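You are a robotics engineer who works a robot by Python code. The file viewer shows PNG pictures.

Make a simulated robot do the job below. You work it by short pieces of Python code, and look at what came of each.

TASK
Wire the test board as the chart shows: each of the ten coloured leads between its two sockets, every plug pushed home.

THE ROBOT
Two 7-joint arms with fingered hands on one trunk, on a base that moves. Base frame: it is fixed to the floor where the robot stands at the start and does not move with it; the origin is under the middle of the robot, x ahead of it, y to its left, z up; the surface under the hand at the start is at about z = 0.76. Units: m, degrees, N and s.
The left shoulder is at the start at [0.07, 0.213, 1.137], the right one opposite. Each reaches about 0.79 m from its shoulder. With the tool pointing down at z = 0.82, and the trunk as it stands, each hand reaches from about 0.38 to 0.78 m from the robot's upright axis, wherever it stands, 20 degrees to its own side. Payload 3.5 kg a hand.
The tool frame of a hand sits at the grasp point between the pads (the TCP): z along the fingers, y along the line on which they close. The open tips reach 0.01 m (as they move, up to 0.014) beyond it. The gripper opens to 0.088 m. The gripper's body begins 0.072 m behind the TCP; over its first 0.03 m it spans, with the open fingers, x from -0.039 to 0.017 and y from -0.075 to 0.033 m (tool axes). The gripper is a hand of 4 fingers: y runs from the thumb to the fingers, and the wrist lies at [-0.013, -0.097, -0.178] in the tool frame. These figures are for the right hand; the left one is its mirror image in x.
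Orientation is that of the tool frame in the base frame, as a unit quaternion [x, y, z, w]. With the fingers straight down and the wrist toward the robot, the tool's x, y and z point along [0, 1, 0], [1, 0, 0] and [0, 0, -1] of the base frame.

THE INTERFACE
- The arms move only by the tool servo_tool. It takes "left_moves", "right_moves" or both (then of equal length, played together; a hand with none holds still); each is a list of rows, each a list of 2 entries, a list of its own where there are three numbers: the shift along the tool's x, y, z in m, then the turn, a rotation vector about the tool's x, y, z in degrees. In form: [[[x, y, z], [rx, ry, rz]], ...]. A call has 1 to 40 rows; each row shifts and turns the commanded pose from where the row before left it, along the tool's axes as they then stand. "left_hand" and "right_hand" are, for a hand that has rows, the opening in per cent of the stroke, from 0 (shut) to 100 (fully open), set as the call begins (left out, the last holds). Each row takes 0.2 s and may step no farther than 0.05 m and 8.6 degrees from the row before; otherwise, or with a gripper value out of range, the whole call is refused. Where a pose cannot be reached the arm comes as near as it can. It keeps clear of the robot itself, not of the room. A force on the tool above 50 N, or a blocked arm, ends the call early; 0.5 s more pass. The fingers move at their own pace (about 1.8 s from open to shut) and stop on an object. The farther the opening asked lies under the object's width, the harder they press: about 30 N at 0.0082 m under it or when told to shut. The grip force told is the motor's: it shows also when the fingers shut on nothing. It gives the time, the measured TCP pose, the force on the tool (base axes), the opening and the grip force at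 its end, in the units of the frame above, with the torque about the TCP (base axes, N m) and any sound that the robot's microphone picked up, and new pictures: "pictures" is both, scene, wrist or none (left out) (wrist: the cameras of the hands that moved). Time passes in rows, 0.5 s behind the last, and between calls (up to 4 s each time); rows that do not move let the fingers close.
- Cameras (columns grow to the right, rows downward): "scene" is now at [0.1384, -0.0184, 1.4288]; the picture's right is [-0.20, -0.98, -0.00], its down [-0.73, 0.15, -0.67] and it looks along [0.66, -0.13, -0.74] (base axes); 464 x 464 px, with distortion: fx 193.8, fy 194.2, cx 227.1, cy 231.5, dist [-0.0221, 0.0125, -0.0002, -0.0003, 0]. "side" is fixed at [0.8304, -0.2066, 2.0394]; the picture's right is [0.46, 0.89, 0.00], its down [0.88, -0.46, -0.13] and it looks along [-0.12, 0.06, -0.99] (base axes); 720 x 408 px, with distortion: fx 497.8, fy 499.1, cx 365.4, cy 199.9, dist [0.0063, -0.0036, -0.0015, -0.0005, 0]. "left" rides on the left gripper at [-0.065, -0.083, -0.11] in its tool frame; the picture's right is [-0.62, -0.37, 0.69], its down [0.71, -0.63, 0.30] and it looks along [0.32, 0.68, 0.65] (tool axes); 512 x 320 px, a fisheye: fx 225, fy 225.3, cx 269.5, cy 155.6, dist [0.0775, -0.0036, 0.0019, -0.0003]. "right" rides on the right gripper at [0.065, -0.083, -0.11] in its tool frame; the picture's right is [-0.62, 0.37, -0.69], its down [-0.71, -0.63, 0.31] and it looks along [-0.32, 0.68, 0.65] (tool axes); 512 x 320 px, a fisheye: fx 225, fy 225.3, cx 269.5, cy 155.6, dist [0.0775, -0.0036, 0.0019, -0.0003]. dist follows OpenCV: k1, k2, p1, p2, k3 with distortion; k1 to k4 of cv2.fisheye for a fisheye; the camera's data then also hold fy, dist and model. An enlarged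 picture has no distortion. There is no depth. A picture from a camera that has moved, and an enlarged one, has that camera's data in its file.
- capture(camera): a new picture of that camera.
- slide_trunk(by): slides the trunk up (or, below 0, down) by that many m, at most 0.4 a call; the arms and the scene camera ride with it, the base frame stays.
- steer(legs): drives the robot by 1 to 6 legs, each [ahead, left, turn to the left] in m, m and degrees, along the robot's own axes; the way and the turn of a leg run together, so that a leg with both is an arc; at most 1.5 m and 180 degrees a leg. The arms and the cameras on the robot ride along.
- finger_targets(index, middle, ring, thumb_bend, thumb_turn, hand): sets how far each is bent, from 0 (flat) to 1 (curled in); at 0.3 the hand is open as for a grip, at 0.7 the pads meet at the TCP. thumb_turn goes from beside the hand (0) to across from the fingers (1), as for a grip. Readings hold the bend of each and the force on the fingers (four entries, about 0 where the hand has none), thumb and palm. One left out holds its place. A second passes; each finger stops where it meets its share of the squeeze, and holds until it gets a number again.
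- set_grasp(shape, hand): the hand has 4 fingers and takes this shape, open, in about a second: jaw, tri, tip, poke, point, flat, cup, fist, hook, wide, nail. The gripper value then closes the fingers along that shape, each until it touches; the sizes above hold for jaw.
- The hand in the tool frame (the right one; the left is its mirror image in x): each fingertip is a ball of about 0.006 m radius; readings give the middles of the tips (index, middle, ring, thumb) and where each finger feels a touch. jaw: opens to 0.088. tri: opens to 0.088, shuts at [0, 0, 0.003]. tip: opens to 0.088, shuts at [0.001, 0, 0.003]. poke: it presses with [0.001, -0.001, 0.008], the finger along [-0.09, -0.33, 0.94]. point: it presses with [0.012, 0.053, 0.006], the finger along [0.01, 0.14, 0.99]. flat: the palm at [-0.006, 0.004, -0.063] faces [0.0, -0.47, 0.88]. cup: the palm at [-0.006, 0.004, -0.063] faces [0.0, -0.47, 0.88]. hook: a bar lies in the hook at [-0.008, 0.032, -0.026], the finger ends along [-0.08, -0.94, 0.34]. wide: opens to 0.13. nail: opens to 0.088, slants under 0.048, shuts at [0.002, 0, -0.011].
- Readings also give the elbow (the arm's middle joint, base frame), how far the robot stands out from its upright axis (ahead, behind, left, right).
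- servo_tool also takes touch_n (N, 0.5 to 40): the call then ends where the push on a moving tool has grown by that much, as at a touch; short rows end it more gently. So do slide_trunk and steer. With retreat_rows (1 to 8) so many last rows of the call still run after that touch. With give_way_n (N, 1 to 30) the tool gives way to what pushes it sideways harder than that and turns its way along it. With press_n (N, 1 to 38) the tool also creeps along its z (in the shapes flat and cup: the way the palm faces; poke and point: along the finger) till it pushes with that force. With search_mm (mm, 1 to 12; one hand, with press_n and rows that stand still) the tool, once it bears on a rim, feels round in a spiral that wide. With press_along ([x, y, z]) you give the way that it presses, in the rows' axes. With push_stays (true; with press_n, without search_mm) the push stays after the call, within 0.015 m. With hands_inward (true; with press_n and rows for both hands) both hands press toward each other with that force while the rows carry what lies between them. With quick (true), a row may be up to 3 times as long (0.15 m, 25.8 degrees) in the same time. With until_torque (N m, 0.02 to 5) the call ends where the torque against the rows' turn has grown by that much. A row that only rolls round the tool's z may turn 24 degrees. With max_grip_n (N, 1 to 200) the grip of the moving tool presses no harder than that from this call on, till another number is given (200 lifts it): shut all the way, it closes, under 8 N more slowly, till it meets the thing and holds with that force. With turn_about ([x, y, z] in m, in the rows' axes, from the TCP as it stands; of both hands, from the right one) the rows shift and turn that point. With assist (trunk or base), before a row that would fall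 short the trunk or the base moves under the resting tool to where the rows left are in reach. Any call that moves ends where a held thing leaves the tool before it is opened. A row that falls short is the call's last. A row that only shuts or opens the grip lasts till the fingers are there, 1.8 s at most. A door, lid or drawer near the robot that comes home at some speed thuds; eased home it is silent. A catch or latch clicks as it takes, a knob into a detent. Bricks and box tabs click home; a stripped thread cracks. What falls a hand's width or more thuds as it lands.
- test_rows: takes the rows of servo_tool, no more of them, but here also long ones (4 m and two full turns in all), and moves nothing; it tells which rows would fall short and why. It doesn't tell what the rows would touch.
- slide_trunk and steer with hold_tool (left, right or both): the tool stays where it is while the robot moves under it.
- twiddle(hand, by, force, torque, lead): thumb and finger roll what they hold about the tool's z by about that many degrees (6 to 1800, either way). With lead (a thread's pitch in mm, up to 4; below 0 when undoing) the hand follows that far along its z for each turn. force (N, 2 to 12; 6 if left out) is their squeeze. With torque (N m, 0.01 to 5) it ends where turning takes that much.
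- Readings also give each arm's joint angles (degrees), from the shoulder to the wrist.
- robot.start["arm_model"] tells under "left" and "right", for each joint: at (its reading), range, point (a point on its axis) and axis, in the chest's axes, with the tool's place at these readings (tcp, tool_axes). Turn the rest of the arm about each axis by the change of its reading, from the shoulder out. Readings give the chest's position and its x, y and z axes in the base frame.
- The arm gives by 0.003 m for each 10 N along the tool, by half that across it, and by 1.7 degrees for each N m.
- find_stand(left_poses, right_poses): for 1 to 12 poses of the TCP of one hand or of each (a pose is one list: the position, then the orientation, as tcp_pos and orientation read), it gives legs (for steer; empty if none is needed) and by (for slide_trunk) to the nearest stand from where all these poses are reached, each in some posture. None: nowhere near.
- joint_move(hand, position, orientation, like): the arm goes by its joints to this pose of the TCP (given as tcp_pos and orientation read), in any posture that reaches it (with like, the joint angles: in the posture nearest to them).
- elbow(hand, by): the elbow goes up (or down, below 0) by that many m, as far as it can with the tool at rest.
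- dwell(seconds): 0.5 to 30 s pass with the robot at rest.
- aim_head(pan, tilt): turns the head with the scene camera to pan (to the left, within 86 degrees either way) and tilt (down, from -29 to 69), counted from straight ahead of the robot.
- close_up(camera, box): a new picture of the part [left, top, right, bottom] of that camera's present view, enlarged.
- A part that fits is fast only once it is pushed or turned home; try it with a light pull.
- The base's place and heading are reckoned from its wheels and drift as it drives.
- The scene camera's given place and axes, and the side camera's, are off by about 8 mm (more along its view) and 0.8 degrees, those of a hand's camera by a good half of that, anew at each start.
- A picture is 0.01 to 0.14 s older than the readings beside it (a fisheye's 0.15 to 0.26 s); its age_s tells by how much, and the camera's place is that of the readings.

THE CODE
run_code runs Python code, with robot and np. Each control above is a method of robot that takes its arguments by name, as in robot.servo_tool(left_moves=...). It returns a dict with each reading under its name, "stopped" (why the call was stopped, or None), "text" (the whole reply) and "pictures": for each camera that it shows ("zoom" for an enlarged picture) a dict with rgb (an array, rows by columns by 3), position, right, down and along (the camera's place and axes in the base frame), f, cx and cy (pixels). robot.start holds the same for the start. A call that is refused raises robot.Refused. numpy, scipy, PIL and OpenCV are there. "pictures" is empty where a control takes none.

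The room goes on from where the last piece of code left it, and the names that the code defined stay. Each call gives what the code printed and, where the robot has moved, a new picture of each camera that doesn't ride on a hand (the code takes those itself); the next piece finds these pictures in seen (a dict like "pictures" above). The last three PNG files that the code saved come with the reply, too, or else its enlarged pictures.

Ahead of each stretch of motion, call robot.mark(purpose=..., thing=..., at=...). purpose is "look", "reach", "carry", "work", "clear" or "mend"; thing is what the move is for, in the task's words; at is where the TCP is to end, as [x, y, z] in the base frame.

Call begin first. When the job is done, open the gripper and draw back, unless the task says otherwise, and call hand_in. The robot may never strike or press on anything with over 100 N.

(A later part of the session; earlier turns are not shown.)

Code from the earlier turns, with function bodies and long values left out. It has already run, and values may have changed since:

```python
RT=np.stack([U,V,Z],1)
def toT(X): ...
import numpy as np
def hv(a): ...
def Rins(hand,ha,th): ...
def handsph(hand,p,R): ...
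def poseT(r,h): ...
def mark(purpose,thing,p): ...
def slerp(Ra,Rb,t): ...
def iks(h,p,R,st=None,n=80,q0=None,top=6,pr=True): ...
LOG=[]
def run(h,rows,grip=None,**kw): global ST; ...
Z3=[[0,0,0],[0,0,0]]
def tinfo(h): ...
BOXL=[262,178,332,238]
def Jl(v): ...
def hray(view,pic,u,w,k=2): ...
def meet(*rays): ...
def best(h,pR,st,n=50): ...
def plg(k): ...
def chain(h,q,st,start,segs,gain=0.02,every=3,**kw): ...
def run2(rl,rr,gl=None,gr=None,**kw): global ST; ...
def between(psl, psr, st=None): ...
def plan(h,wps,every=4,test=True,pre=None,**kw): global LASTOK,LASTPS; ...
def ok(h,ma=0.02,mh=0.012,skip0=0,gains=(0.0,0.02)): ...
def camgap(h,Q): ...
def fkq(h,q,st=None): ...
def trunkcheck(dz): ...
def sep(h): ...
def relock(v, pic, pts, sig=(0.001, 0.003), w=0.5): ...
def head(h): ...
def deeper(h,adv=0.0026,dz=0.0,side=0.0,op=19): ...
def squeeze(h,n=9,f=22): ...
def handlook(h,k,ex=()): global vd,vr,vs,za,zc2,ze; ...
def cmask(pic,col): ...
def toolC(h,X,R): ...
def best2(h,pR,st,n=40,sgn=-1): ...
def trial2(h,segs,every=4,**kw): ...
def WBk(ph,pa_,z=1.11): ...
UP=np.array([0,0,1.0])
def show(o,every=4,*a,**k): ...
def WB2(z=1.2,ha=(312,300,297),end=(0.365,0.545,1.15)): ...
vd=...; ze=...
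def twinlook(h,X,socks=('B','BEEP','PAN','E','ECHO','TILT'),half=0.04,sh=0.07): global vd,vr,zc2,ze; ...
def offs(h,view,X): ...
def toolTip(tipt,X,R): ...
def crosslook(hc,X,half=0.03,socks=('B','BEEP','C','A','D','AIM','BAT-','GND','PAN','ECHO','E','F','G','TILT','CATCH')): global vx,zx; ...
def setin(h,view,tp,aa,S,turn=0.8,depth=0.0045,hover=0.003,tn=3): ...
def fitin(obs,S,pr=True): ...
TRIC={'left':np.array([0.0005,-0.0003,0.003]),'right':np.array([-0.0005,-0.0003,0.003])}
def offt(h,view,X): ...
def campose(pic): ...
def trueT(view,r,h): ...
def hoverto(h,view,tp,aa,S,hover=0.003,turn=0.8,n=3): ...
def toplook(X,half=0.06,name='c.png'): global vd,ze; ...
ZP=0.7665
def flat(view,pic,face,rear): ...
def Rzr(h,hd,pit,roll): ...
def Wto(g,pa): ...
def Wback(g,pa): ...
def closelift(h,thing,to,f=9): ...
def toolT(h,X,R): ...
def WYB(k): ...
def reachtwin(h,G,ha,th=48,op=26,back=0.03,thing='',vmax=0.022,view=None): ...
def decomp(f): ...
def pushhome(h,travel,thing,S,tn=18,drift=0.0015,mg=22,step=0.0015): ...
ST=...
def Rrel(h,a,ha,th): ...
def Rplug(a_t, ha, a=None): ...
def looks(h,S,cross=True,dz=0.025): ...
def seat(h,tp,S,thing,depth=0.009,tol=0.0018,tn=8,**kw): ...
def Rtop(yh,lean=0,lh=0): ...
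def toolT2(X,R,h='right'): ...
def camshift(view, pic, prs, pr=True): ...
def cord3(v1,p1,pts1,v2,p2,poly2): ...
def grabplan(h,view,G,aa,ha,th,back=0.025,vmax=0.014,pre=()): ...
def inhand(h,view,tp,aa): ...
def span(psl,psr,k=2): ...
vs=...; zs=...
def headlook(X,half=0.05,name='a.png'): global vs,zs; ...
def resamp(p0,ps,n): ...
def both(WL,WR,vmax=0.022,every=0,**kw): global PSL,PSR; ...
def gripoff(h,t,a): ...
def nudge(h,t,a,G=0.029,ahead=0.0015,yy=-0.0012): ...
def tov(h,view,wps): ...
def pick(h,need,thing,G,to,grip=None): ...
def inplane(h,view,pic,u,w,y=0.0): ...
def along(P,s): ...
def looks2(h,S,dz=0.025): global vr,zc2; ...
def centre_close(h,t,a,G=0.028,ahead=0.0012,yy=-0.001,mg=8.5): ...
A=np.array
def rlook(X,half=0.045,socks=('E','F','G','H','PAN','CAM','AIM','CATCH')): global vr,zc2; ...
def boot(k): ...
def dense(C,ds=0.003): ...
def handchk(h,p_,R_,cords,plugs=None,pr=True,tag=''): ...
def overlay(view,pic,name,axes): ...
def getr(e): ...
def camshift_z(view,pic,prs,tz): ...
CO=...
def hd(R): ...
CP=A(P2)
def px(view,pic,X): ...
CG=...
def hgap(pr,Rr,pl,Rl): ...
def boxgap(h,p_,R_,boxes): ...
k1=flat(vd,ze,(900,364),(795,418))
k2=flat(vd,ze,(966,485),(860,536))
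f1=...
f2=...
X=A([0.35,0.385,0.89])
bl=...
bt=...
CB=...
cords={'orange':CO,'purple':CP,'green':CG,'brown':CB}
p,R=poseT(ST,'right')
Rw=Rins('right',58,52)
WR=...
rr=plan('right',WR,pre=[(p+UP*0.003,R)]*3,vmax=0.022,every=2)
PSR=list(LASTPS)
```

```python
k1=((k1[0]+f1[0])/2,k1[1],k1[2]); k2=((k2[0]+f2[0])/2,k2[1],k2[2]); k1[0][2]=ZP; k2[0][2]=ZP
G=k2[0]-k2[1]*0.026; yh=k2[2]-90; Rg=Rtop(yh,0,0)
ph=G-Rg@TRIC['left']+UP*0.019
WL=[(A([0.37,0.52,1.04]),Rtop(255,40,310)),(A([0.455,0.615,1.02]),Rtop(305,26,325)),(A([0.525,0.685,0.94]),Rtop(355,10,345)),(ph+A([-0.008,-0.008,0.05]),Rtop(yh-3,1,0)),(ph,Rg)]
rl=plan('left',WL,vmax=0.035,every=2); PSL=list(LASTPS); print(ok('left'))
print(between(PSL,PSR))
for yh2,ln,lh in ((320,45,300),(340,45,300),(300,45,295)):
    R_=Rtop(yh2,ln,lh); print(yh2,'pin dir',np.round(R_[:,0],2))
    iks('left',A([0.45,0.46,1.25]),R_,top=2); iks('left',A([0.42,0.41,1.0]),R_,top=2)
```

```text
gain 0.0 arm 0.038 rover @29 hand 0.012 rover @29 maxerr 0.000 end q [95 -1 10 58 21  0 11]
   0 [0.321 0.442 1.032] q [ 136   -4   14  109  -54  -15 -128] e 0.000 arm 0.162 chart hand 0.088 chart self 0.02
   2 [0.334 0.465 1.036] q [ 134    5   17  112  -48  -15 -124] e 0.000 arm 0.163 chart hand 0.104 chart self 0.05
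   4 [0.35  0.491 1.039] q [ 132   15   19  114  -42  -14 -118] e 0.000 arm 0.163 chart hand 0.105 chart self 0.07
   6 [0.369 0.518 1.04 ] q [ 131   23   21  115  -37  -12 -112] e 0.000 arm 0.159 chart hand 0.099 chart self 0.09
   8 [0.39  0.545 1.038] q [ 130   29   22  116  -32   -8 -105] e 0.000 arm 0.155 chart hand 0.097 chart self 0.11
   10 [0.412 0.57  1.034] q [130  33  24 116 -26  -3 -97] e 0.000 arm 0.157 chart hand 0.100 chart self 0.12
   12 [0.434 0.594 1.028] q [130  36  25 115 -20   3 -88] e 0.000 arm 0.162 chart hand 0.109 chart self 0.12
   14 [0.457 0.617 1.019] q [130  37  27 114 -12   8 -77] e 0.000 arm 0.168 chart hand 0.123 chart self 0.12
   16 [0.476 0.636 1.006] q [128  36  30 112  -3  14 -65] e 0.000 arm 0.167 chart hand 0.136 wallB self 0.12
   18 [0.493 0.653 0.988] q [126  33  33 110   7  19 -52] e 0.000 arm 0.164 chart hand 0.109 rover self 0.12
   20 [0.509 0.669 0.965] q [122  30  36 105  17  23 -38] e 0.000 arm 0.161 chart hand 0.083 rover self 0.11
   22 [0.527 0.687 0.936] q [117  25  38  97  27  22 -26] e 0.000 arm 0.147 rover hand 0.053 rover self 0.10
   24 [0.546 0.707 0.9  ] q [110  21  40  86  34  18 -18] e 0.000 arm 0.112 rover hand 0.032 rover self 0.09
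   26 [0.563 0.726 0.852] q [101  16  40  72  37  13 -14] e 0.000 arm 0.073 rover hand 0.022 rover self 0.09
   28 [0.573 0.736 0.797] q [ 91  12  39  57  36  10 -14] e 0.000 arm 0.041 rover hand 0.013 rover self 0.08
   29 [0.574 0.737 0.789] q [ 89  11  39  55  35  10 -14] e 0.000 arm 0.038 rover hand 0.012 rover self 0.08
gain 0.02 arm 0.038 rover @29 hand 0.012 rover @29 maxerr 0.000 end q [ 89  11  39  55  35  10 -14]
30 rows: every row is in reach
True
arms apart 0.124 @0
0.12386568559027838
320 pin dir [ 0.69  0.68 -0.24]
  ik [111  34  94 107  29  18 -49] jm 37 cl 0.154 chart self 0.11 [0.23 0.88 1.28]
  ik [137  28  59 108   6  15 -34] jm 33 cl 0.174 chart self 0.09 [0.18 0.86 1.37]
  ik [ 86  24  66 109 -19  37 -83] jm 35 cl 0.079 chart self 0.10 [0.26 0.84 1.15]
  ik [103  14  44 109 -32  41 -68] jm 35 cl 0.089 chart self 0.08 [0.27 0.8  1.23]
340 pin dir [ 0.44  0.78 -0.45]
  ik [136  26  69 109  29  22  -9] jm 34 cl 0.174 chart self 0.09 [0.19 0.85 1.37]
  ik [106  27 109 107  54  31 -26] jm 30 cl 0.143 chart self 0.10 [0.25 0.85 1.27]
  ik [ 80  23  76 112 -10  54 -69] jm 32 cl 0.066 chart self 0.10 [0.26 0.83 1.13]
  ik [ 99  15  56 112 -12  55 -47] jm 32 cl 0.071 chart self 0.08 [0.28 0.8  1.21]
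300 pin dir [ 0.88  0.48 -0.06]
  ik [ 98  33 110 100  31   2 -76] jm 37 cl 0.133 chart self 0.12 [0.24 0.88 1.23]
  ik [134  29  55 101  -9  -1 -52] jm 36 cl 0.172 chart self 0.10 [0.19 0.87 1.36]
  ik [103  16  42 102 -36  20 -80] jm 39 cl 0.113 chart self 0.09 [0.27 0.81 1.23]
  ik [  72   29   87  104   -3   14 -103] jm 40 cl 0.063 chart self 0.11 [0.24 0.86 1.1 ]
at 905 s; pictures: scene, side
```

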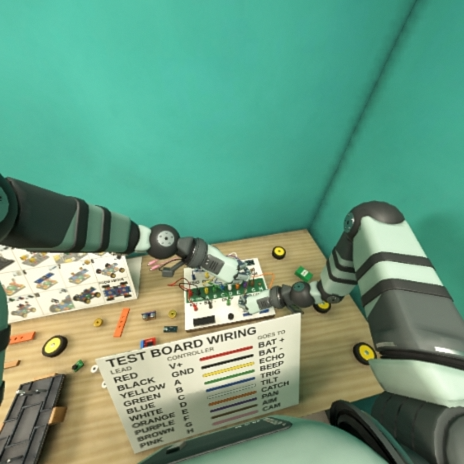

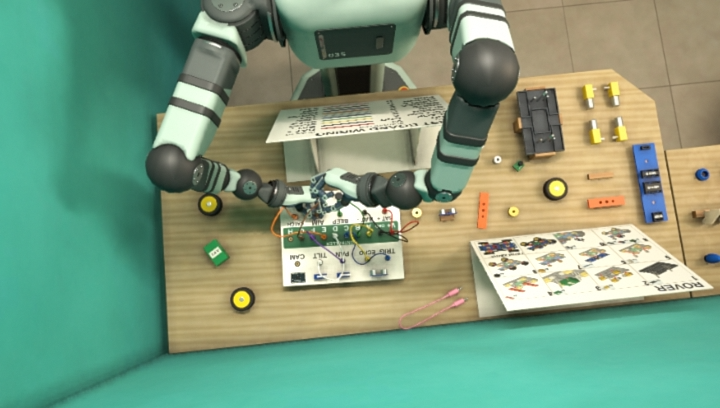

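```python
X=A([0.50,0.80,0.88])
toplook(X,0.16,'b.png'); headlook(X,0.2,'c.png')
print(BOXL if 'BOXL' in globals() else None)
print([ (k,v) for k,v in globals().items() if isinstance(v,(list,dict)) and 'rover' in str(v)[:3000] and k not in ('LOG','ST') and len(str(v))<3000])
```

```text
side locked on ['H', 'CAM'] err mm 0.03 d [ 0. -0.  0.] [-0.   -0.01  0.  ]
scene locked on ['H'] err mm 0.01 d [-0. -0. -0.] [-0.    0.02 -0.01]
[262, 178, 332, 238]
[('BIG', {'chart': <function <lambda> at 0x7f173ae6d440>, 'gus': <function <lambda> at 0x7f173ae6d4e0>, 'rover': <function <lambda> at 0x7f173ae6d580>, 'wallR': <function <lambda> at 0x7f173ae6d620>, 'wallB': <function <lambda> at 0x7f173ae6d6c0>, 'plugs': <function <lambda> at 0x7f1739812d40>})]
at 905 s; pictures: b.png, c.png
```

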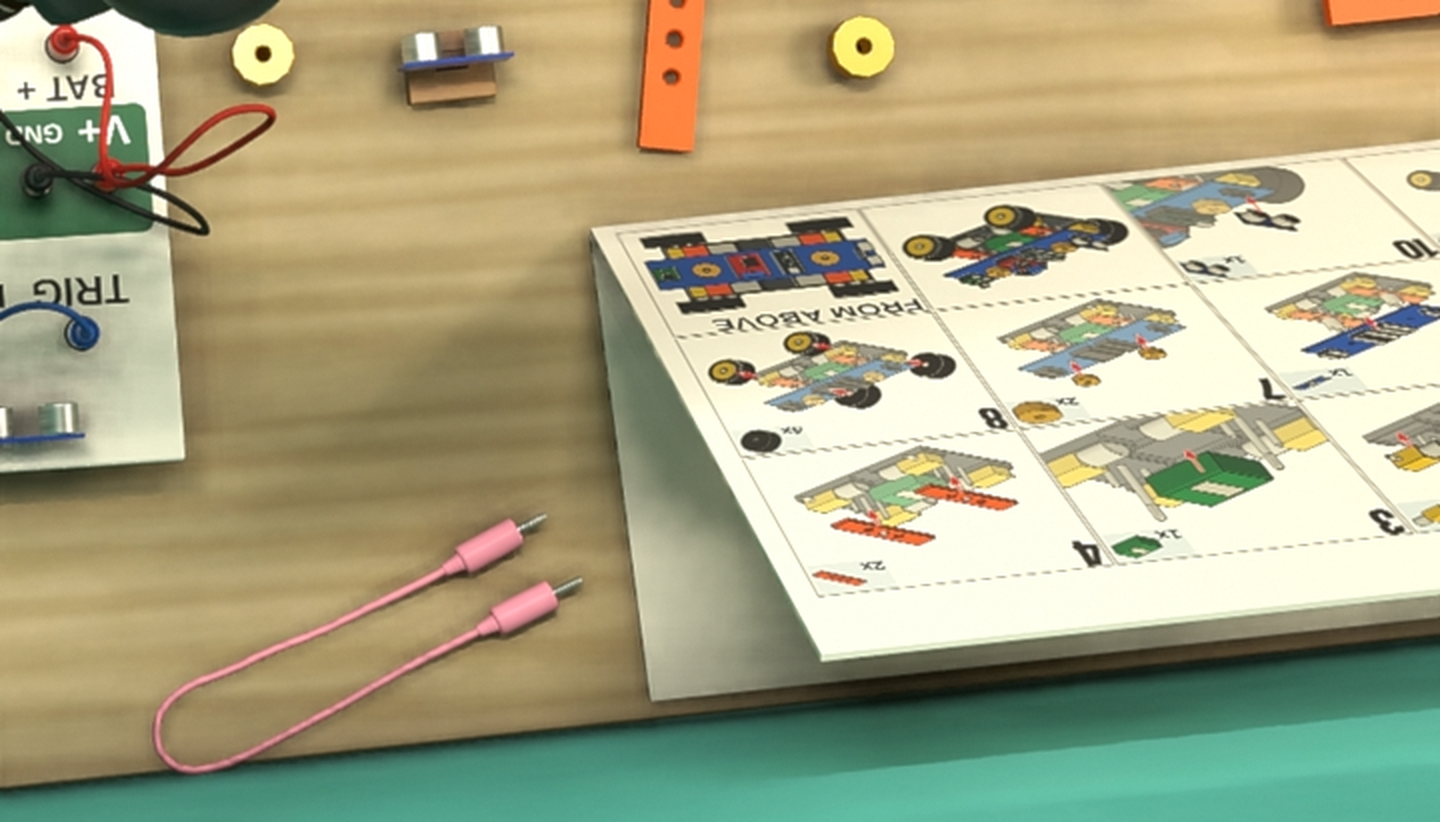

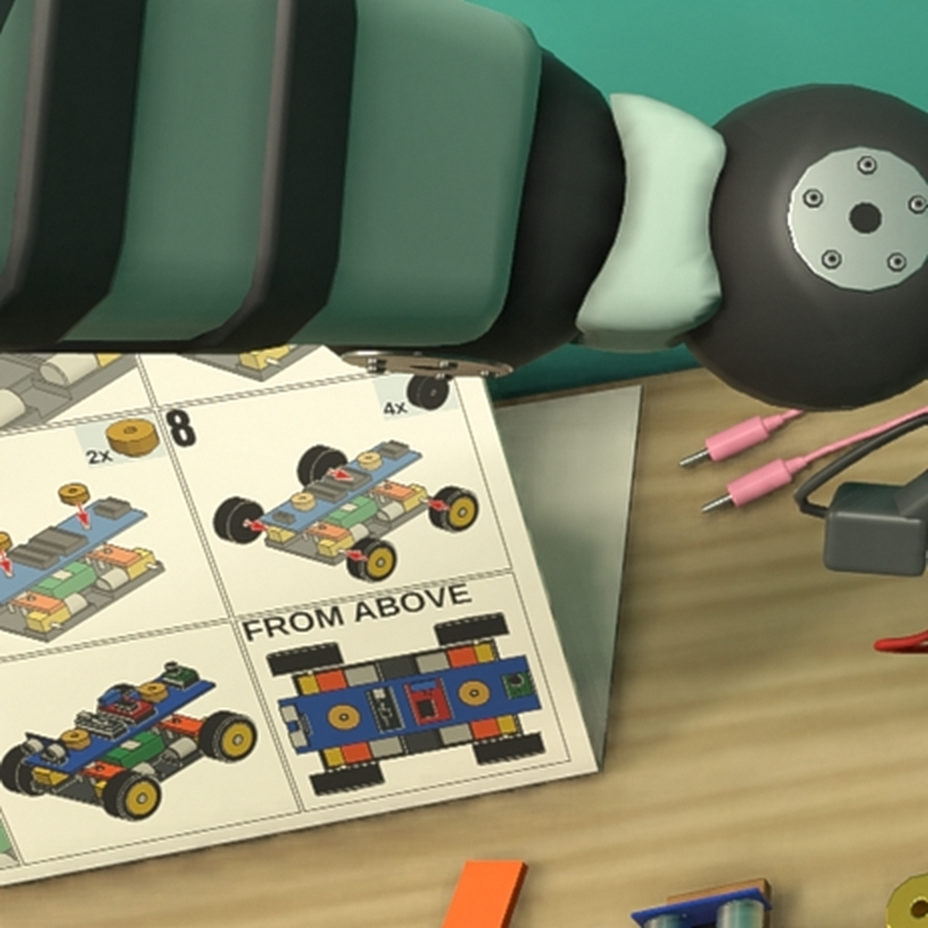

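```python
b0=meet(hray(vs,zs,600,770),hray(vd,ze,592,230)); print('foot',b0)
o,d=hray(vd,ze,821,659); o=toT(o); d=RT.T@d; s=(0.7845-o[1])/d[1]; top=o+s*d; print('top (if v=0.7845)',top)
P_=cord3(vs,zs,[(490,410),(540,575)],vd,ze,[(592,230),(821,659)])
edge=np.linspace(b0[0],top,60)
def edgegap(p_,R_):
    X,r=handsph('left',p_[None],R_[None]); X=X[0]
    X=np.vstack([X,p_+R_@A([0.013,-0.097,-0.178])]); r=np.r_[r,0.05]
    D=np.linalg.norm(X[:,None]-edge[None],axis=2)-r[:,None]; i=D.min(1).argmin()
    return round(D.min(),3),np.round(R_.T@(X[i]-p_),3)
for p_,R_ in PSL[20:]+[(ph-UP*0.019,Rg)]: print(np.round(p_,3),edgegap(p_,R_))
```

```text
foot (array([0.4243, 0.7842, 0.7644]), np.float64(0.0003))
top (if v=0.7845) [0.5744 0.7845 1.0258]
(490, 410) [709. 450.] [0.5114 0.789  0.8961] 0.0
(540, 575) [651. 340.] [0.4702 0.7852 0.8417] 0.1
[0.509 0.669 0.965] (np.float64(0.093), array([ 0.022,  0.024, -0.036]))
[0.518 0.678 0.952] (np.float64(0.078), array([ 0.026,  0.018, -0.07 ]))
[0.527 0.687 0.936] (np.float64(0.062), array([ 0.026,  0.018, -0.07 ]))
[0.537 0.697 0.919] (np.float64(0.047), array([ 0.026,  0.018, -0.07 ]))
[0.546 0.707 0.9  ] (np.float64(0.037), array([ 0.026,  0.018, -0.07 ]))
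[0.555 0.717 0.877] (np.float64(0.031), array([ 0.01 , -0.012, -0.09 ]))
[0.563 0.726 0.852] (np.float64(0.027), array([ 0.01 , -0.012, -0.09 ]))
[0.57  0.733 0.822] (np.float64(0.021), array([ 0.013, -0.05 , -0.115]))
[0.573 0.736 0.797] (np.float64(0.019), array([ 0.013, -0.05 , -0.115]))
[0.574 0.737 0.789] (np.float64(0.019), array([ 0.013, -0.066, -0.137]))
[0.574 0.737 0.77 ] (np.float64(0.019), array([ 0.013, -0.066, -0.137]))
at 905 s; pictures: none, as the robot has not moved
```

```python
mark('clear','brown plug (twin)',PSR[5][0])
run('right',rr[:6],25); print(ST['stopped']); tinfo('right')
if not ST['stopped']:
    r2=rr[6:]; n=len(rl)+2
    mark('reach','pink plug',ph)
    print(decomp(run2)[:400])
    run2(rl+[Z3]*2,r2+[Z3]*(n-len(r2)),20,28); tinfo('left'); tinfo('right')
    crosslook('left',G+A([-0.01,0.0,0]),0.06)
    headlook(A([0.37,0.37,0.86]),0.11,'c.png')
```

```text
right stop: None T [0.3025 0.3936 0.837 ] F [-0.4068  0.4842 -0.6   ] w 0.0219 grip 0.0 q [ 106   24  -11  120  -60    2 -165] el [0.25 0.19 1.23] zc 1.1825
    {"right joints allow a turn about the tool's z of": [180.0, -40.0]}
None
  pinch [0.3052 0.3946 0.8342] ff [0.1, 0.1, 0.0, 0.1, 0.0, 0.1] tips [0.0059, 0.0168, 0.0042] [0.0011, -0.0182, 0.0015] touch None depth None
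n=max(len(rl),len(rr)); rl=(rl+([Z3]*(n-len(rl)))); rr=(rr+([Z3]*(n-len(rr)))); i=each(range(0,n,40)); a=dict(rl[i:(i+40)],rr[i:(i+40)] kw('left_moves', 'right_moves')); IF_FALSE (ibool(==)0) ->256; IF_NONE gl ->256; a['left_hand']=gl; IF_FALSE (ibool(==)0) ->282; IF_NONE gr ->282; a['right_hand']=gr; <BUILD_MAP >; <DICT_MERGE >; <DICT_MERGE >; <CALL_FUNCTION_EX >; ST=kw; IF_TRUE ST['stopped'] ->3
left stop: None T [0.5761 0.7361 0.7883] F [ 0.3526 -0.0755 -0.5   ] w 0.0166 grip 0.0 q [96 -1 10 60 21  1 12] el [0.28 0.73 1.18] zc 1.1829
    {'left_mean force': [0.2, -0.18, 0.23], 'right_mean force': [0.18, 0.15, 0.5], "left joints allow a turn about the tool's z of": [70.0, -30.0], "right joints allow a turn about the tool's z of": [160.0, -20.0]}
right stop: None T [0.3452 0.3457 0.99  ] F [ 0.8911 -0.0774  0.1   ] w 0.0239 grip 0.1 q [ 129   26  -16  101  -68  -48 -152] el [0.2  0.18 1.33] zc 1.1829
    {'left_mean force': [0.2, -0.18, 0.23], 'right_mean force': [0.18, 0.15, 0.5], "left joints allow a turn about the tool's z of": [70.0, -30.0], "right joints allow a turn about the tool's z of": [160.0, -20.0]}
  pinch [0.5758 0.7361 0.7843] ff [0.0, 0.0, 0.0, 0.0, 0.0, 0.0] tips [-0.0076, 0.0139, 0.0033] [0.0007, -0.0154, 0.004] touch None depth None
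  pinch [0.3471 0.3481 0.9875] ff [0.0, 0.0, 0.1, 0.0, 0.1, 0.0] tips [0.0071, 0.0178, 0.0038] [-0.0002, -0.0193, 0.0024] touch None depth None
left no sockets
scene locked on ['CAM', 'H'] err mm 0.06 d [ 0. -0. -0.] [-0.    0.   -0.01]
at 913 s; pictures: scene, side, a.png, c.png
```

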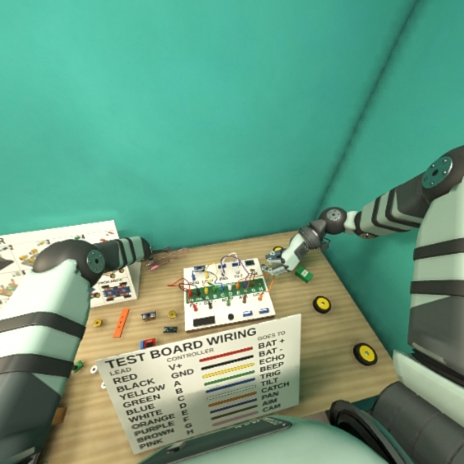

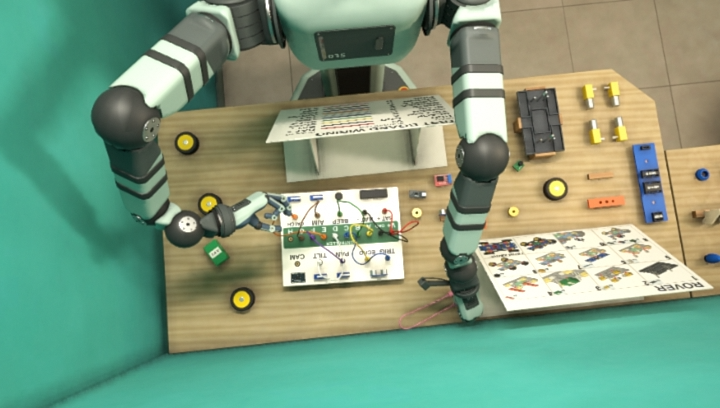

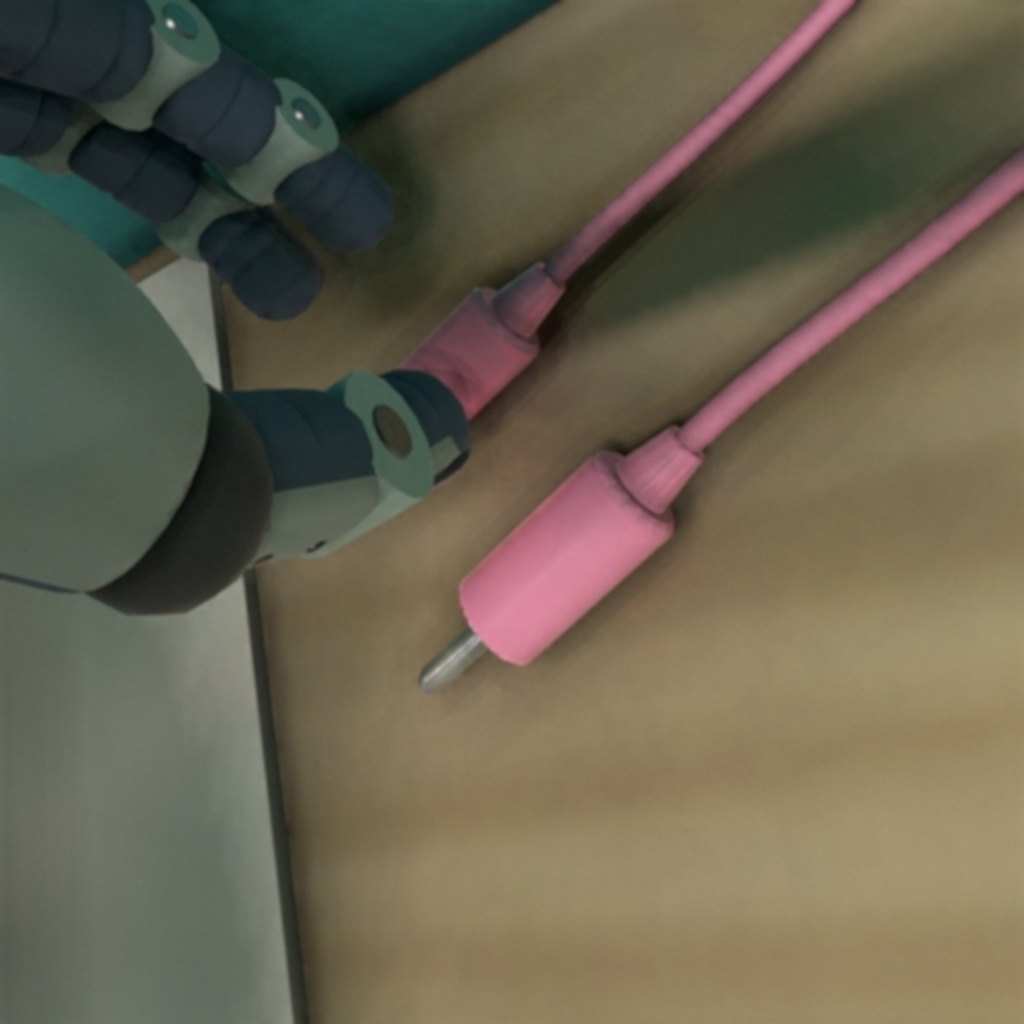

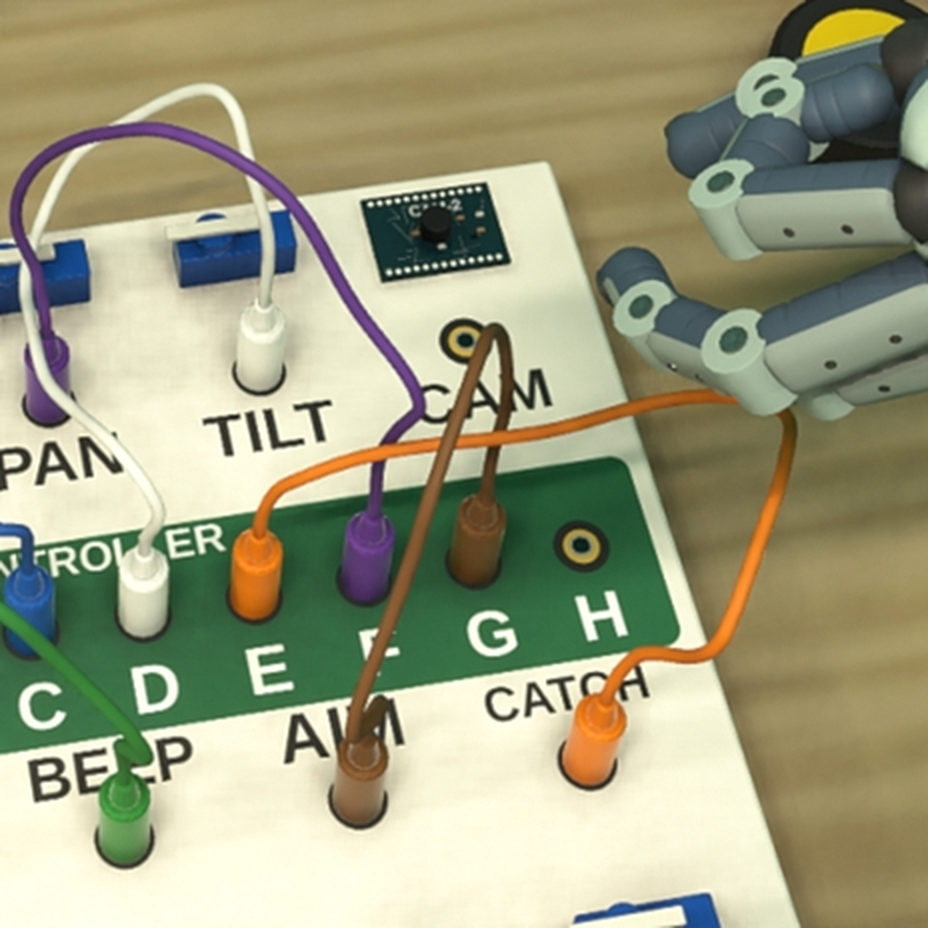

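```python
for i,e in enumerate(LOG):
    r=getr(e)
    if r is None or 'left_tcp_pos' not in r: continue
    p,R=poseT(r,'left')
    if p[2]<0.792: print(i,np.round(p,4),str(r.get('stopped'))[:30], np.round(r['left_finger forces'],1))
vx.d=np.r_[A([-0.3,-0.8,0])*1e-3,np.radians([-0.12,0.02,-0.06])]
t1,a1,_=k1; t2,a2,_=k2
prs=[(t1,(424,687)),(t1-a1*0.0385,(637,487)),(t1-a1*0.047,(690,443)),(t2-a2*0.0385,(508,318)),(t2-a2*0.047,(551,277))]
t=camshift(vx,zx,prs)
pt_,Rt=trueT(vx,ST,'left'); TCL=TRIC['left']
print(pt_, (G-(pt_+Rt@TCL+t))*1000)
for nz in (-0.0145,-0.0155,-0.0165,-0.0175):
    tz=G[2]-(pt_+Rt@TCL)[2]-nz
    tt=camshift_z(vx,zx,prs[3:],tz); print(nz,np.round((G-(pt_+Rt@TCL+tt))*1000,2))
overlay(vx,zx,'a.png',[(t1-t,a1,(255,0,0)),(t2-t,a2,(0,255,0))])
```

```text
1 [0.1655 0.8922 0.7778] None [0.  0.  0.  0.1 0.1 0. ]
2 [0.1662 0.8928 0.7704] stopped in row 7 (left hand):  [0.  0.  0.  0.  0.1 0. ]
3 [0.1646 0.8925 0.7701] None [2.5 0.  0.  0.1 0.6 0. ]
4 [0.1649 0.893  0.7698] None [5.3 0.  0.  0.  5.  0. ]
5 [0.1638 0.8926 0.7834] None [2.5 0.1 0.  0.  2.5 0. ]
6 [0.164  0.8925 0.7832] None [2.5 0.  0.  0.  2.5 0. ]
8 [0.1884 0.8909 0.7721] None [1.6 0.  0.  0.  0.  0. ]
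9 [0.1851 0.8889 0.7707] None [3.4 0.  0.  0.1 4.1 0.1]
10 [0.1854 0.8893 0.7714] None [7.6 0.  0.  0.  7.8 0. ]
11 [0.187  0.8897 0.7689] None [4.2 0.1 0.1 0.  0.4 0.1]
12 [0.1869 0.8895 0.7685] None [4.8 0.1 0.  0.  0.7 0. ]
13 [0.186  0.8884 0.7686] None [7.6 0.  0.  0.  8.6 0. ]
19 [0.1619 0.868  0.776 ] None [0.1 0.  0.  0.  0.1 0.1]
20 [0.1631 0.8685 0.7745] None [0. 0. 0. 0. 0. 0.]
21 [0.163  0.8687 0.7697] stopped in row 5 (left hand):  [0.9 0.1 0.  0.  0.2 0.1]
22 [0.1623 0.8681 0.7711] None [2.4 0.1 0.1 0.  2.4 0. ]
23 [0.1613 0.8689 0.7797] None [1.1 0.  0.  0.  1.1 0.1]
24 [0.1614 0.8689 0.7795] None [7.5 0.  0.1 0.  7.6 0. ]
64 [0.0975 1.0894 0.7724] None [0.  0.1 0.  0.  0.1 0.1]
65 [0.0986 1.0881 0.769 ] stopped in row 4 (left hand):  [0.3 0.  0.  0.  0.3 0. ]
66 [0.0986 1.0881 0.7693] None [0.8 0.  0.1 0.  0.8 0.1]
67 [0.0982 1.0888 0.7769] stopped in row 3 (left hand):  [0.  0.  0.  0.  0.  0.1]
68 [0.0994 1.0913 0.7698] None [0.  0.  0.  0.1 0.  0. ]
69 [0.0995 1.0893 0.7712] None [2.9 0.  0.  0.  0.1 0. ]
70 [0.084  1.0887 0.7697] None [0.3 0.1 0.  0.1 0.  0. ]
71 [0.0838 1.0892 0.7699] stopped in row 3 (left hand):  [0. 0. 0. 0. 0. 0.]
72 [0.0848 1.0899 0.7698] None [2.2 0.  0.  0.  3.3 0. ]
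73 [0.0841 1.0899 0.7785] None [2.1 0.  0.  0.  2.1 0.1]
156 [0.4296 0.6862 0.7894] None [0.1 0.1 0.1 0.  0.  0.1]
157 [0.4309 0.6865 0.7699] stopped in row 9 (left hand):  [0.1 0.1 0.1 0.  0.  0.1]
158 [0.4315 0.6839 0.7709] None [0.6 0.4 0.  0.  5.2 0. ]
159 [0.4301 0.6849 0.7714] None [2.7 2.6 0.  0.  6.9 0. ]
160 [0.4306 0.6877 0.778 ] None [3.6 3.1 0.1 0.  6.7 0.1]
cam shift mm [ 1.   1.3 -2.2] res [0.59 0.6  0.32 0.15 0.26]
[0.577  0.7347 0.7882] [ -3.757    1.3562 -16.4943]
-0.0145 [ -4.78   0.32 -14.5 ]
-0.0155 [ -4.36   0.86 -15.5 ]
-0.0165 [ -3.93   1.4  -16.5 ]
-0.0175 [ -3.5    1.94 -17.5 ]
at 913 s; pictures: a.png
```

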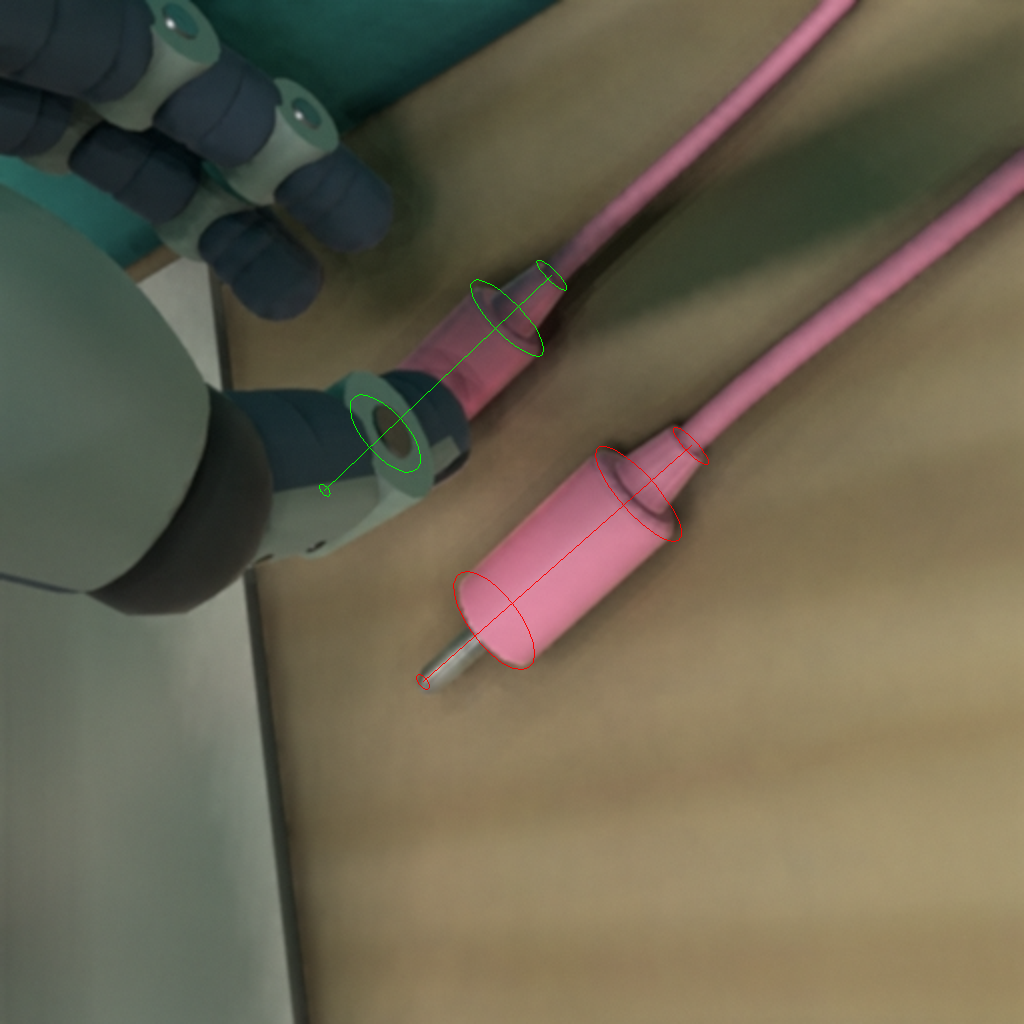

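```python
need=A([-0.0036,0.0016,-0.0176])
okk=pick('left',need,'pink plug',G,A([0.45,0.46,1.25])); print(okk)
crosslook('left',G+A([-0.005,0,0.008]),0.05)
```

```text
left stop: stopped in row 11 (left hand): the force on the tool changed by as much as was asked; the commanded pose now lies on the row's line, as far along as the tool got T [0.5712 0.738  0.7696] F [-0.0949 -0.5753  0.9   ] w 0.0166 grip 0.1 q [93 -1 10 58 20  2 12] el [0.28 0.73 1.17] zc 1.1828
    {"left joints allow a turn about the tool's z of": [70.0, -30.0], 'stopped in row 11 (left hand)': "the force on the tool changed by as much as was asked; the commanded pose now lies on the row's line, as far along as the tool got"}
  pinch [0.5709 0.7379 0.7656] ff [0.0, 0.1, 0.1, 0.1, 0.2, 0.0] tips [-0.0076, 0.0139, 0.0033] [-0.0005, -0.0157, 0.0039] touch None depth None
left stop: None T [0.5716 0.7379 0.7695] F [ 0.5385 -0.0019  1.8   ] w 0.0071 grip 4.9 q [93 -1 10 58 21  2 12] el [0.28 0.73 1.17] zc 1.1829
    {'left_mean force': [-0.12, 0.73, 2.17], 'left_touch': [[-0.0073, 0.0064, 0.0038], [0.007, 0.0062, 0.0035], None, [-0.0001, -0.007, 0.0038]], 'right_mean force': [0.13, -0.12, 0.0], "left joints allow a turn about the tool's z of": [60.0, -30.0]}
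  pinch [0.5714 0.7379 0.7655] ff [3.0, 2.1, 0.0, 0.0, 6.4, 0.0] tips [-0.0074, 0.0096, 0.0036] [0.0001, -0.0094, 0.0035] touch [[-0.0073, 0.0064, 0.0038], [0.007, 0.0062, 0.0035], None, [-0.0001, -0.007, 0.0038]] depth [0.0038, 0.0034, None, 0.0038]
left stop: None T [0.572  0.7381 0.7789] F [0.3719 0.1472 0.6   ] w 0.0081 grip 6.2 q [95 -1 10 60 21  2 12] el [0.28 0.73 1.18] zc 1.1829
    {'left_touch': [[-0.0077, 0.0068, 0.0045], [0.0083, 0.0057, 0.0033], None, [0.0001, -0.0067, 0.0039]], "left joints allow a turn about the tool's z of": [70.0, -30.0]}
  pinch [0.5717 0.738  0.7749] ff [3.5, 2.8, 0.0, 0.0, 6.3, 0.0] tips [-0.0074, 0.0096, 0.0036] [0.0001, -0.0094, 0.0035] touch [[-0.0077, 0.0068, 0.0045], [0.0083, 0.0057, 0.0033], None, [0.0001, -0.0067, 0.0039]] depth [0.0045, 0.0032, None, 0.0039]
True
left no sockets
at 920 s; pictures: scene, side, a.png
```

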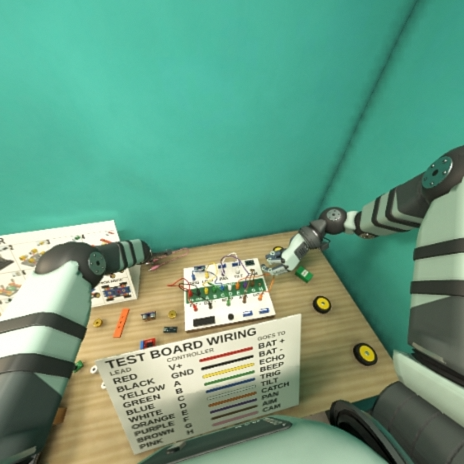

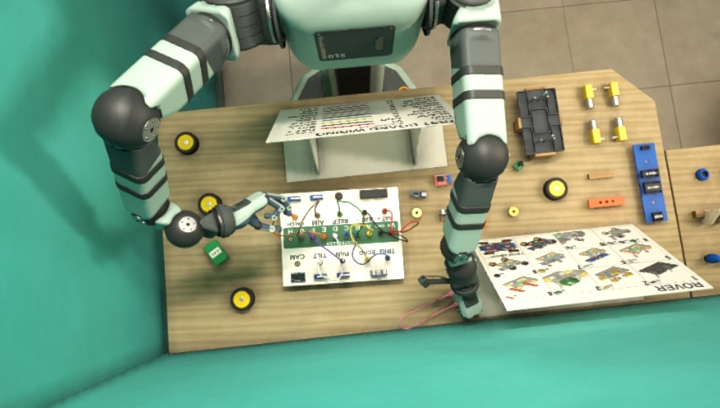

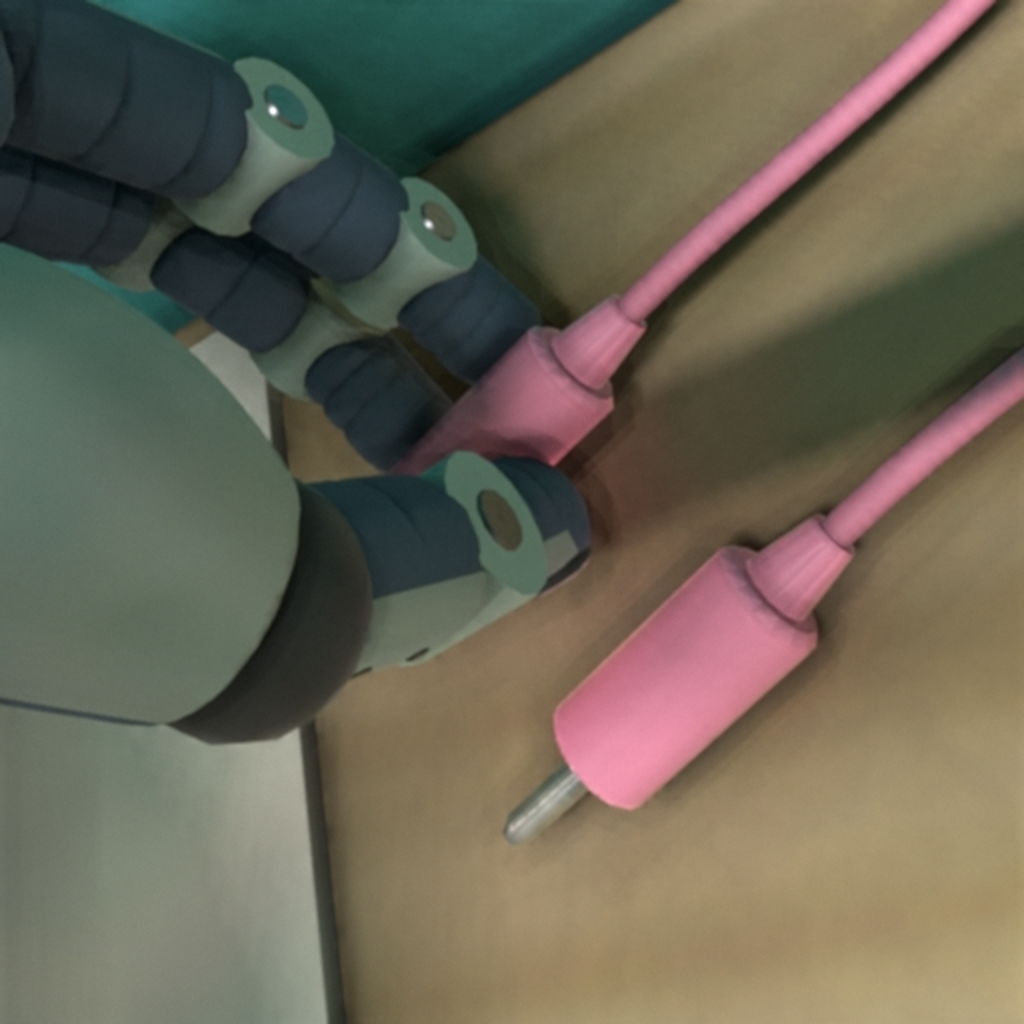

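```python
WL=[(A([0.563,0.727,0.86]),Rtop(17,2,300)),(A([0.552,0.705,1.0]),Rtop(8,14,305)),(A([0.548,0.685,1.125]),Rtop(355,28,305)),(A([0.527,0.63,1.235]),Rtop(338,40,305)),(A([0.485,0.53,1.262]),Rtop(325,45,300)),(A([0.462,0.458,1.258]),Rtop(320,45,300))]
rl=plan('left',WL,vmax=0.028,every=3); good=ok('left',mh=0.008); PSL=list(LASTPS); d=between(PSL,[poseT(ST,'right')]); print(good,d,len(rl))
print([edgegap(*x)[0] for x in PSL[:14]])
```

```text
gain 0.0 arm 0.039 rover @0 hand 0.013 rover @0 maxerr 0.000 end q [153  11  30 104 -18  14 -17]
   0 [0.571 0.737 0.786] q [95  0 12 59 22  1 10] e 0.000 arm 0.039 rover hand 0.013 rover self 0.06
   3 [0.563 0.727 0.858] q [108   5  18  74  24   4   5] e 0.000 arm 0.072 rover hand 0.018 rover self 0.07
   6 [0.556 0.716 0.934] q [120  12  23  86  23   6   0] e 0.000 arm 0.112 rover hand 0.014 rover self 0.07
   9 [0.552 0.704 1.007] q [130  20  26  93  20   7  -6] e 0.000 arm 0.158 rover hand 0.034 rover self 0.09
   12 [0.55  0.694 1.078] q [136  29  30  97  16   5 -14] e 0.000 arm 0.174 chart hand 0.060 wallB self 0.10
   15 [0.546 0.679 1.146] q [140  36  35  98  13   2 -22] e 0.000 arm 0.174 chart hand 0.065 wallB self 0.12
   18 [0.536 0.653 1.209] q [142  40  42  99  11   1 -28] e 0.000 arm 0.174 chart hand 0.078 wallB self 0.13
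   21 [0.515 0.602 1.248] q [140  41  50 101   8   1 -34] e 0.000 arm 0.174 chart hand 0.100 wallB self 0.13
   24 [0.486 0.533 1.262] q [136  37  58 104   8   6 -36] e 0.000 arm 0.174 chart hand 0.127 wallB self 0.12
   27 [0.464 0.464 1.259] q [133  30  64 104  10  12 -37] e 0.000 arm 0.173 chart hand 0.150 wallB self 0.10
   28 [0.462 0.458 1.258] q [132  29  66 104  10  13 -37] e 0.000 arm 0.172 chart hand 0.151 wallB self 0.10
gain 0.02 arm 0.039 rover @0 hand 0.013 rover @0 maxerr 0.000 end q [132  29  66 104  10  13 -37]
29 rows: every row is in reach
arms apart 0.249 @28
True 0.24882967054872682 29
[np.float64(0.02), np.float64(0.02), np.float64(0.023), np.float64(0.023), np.float64(0.022), np.float64(0.022), np.float64(0.02), np.float64(0.024), np.float64(0.033), np.float64(0.042), np.float64(0.055), np.float64(0.073), np.float64(0.091), np.float64(0.109)]
at 920 s; pictures: scene, side
```

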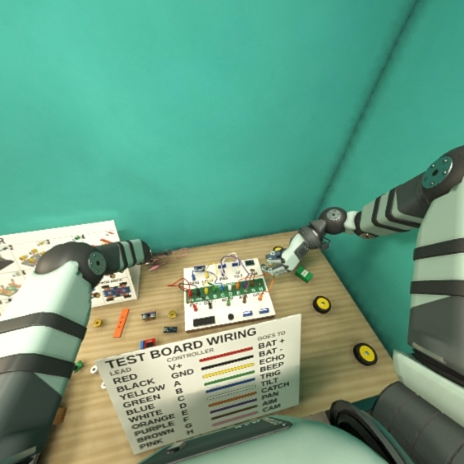

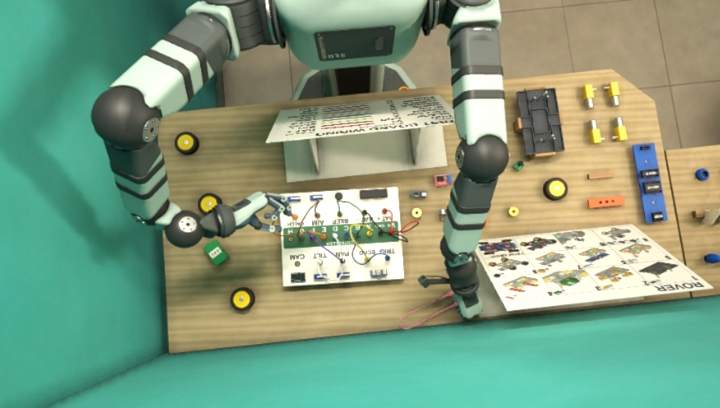

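```python
WL[0]=(A([0.563,0.722,0.86]),WL[0][1]); WL[1]=(A([0.552,0.696,1.0]),WL[1][1]); WL[2]=(A([0.548,0.68,1.125]),WL[2][1])
rl=plan('left',WL,vmax=0.028,every=0); good=ok('left',mh=0.008)
if good:
    mark('carry','pink lead',WL[-1][0])
    run('left',rl+[Z3]*2,None); tinfo('left')
```

```text
gain 0.0 arm 0.040 rover @0 hand 0.014 rover @0 maxerr 0.000 end q [153  11  31 104 -18  14 -18]
gain 0.02 arm 0.040 rover @0 hand 0.014 rover @0 maxerr 0.000 end q [132  29  66 104  11  13 -37]
29 rows: every row is in reach
left stop: None T [0.4635 0.4581 1.2602] F [-0.5385  0.0019 -0.1   ] w 0.0067 grip 6.4 q [154  11  30 104 -18  14 -17] el [0.13 0.79 1.43] zc 1.1823
    {'left_mean force': [-0.24, -0.02, -0.15], 'left_touch': [[-0.0064, 0.0065, 0.0044], [0.009, 0.0057, 0.0032], None, [0.0004, -0.006, 0.0039]], 'right_mean force': [-0.08, -0.13, 0.11], "left joints allow a turn about the tool's z of": [230.0, -120.0]}
  pinch [0.4647 0.4558 1.2572] ff [3.1, 2.8, 0.0, 0.0, 5.8, 0.0] tips [-0.0081, 0.0092, 0.0038] [0.0001, -0.0094, 0.0035] touch [[-0.0064, 0.0065, 0.0044], [0.009, 0.0057, 0.0032], None, [0.0004, -0.006, 0.0039]] depth [-0.0028, 0.0007, None, 0.0068]
at 926 s; pictures: scene, side
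```

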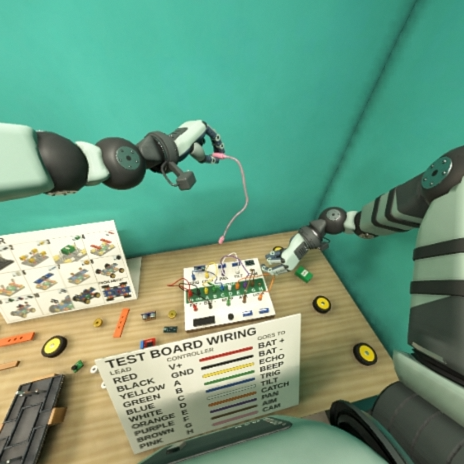

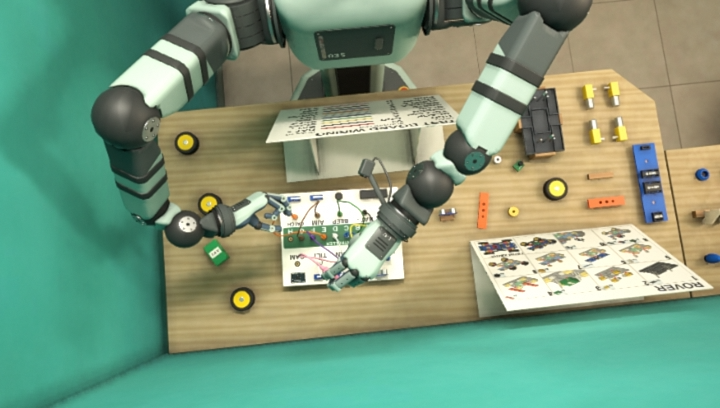

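```python
X=A([0.407,0.403,1.0])
rlook(X,0.06); headlook(X,0.07,'c.png'); headlook(A([0.42,0.42,1.1]),0.2,'a.png'); headlook(X,0.07,'c.png')
```

```text
right locked on ['H', 'CAM'] err mm 0.07 d [1.  1.3 0.8] [ 0.19 -0.08 -0.08]
scene locked on ['H', 'CAM'] err mm 0.10 d [-0. -0. -0.] [-0.01  0.01 -0.03]
scene locked on ['H', 'CAM'] err mm 0.09 d [-0.1 -0.  -0. ] [-0.01  0.02 -0.02]
scene locked on ['H', 'CAM'] err mm 0.09 d [-0. -0. -0.] [-0.01  0.01 -0.03]
at 930 s; pictures: b.png, a.png, c.png
```

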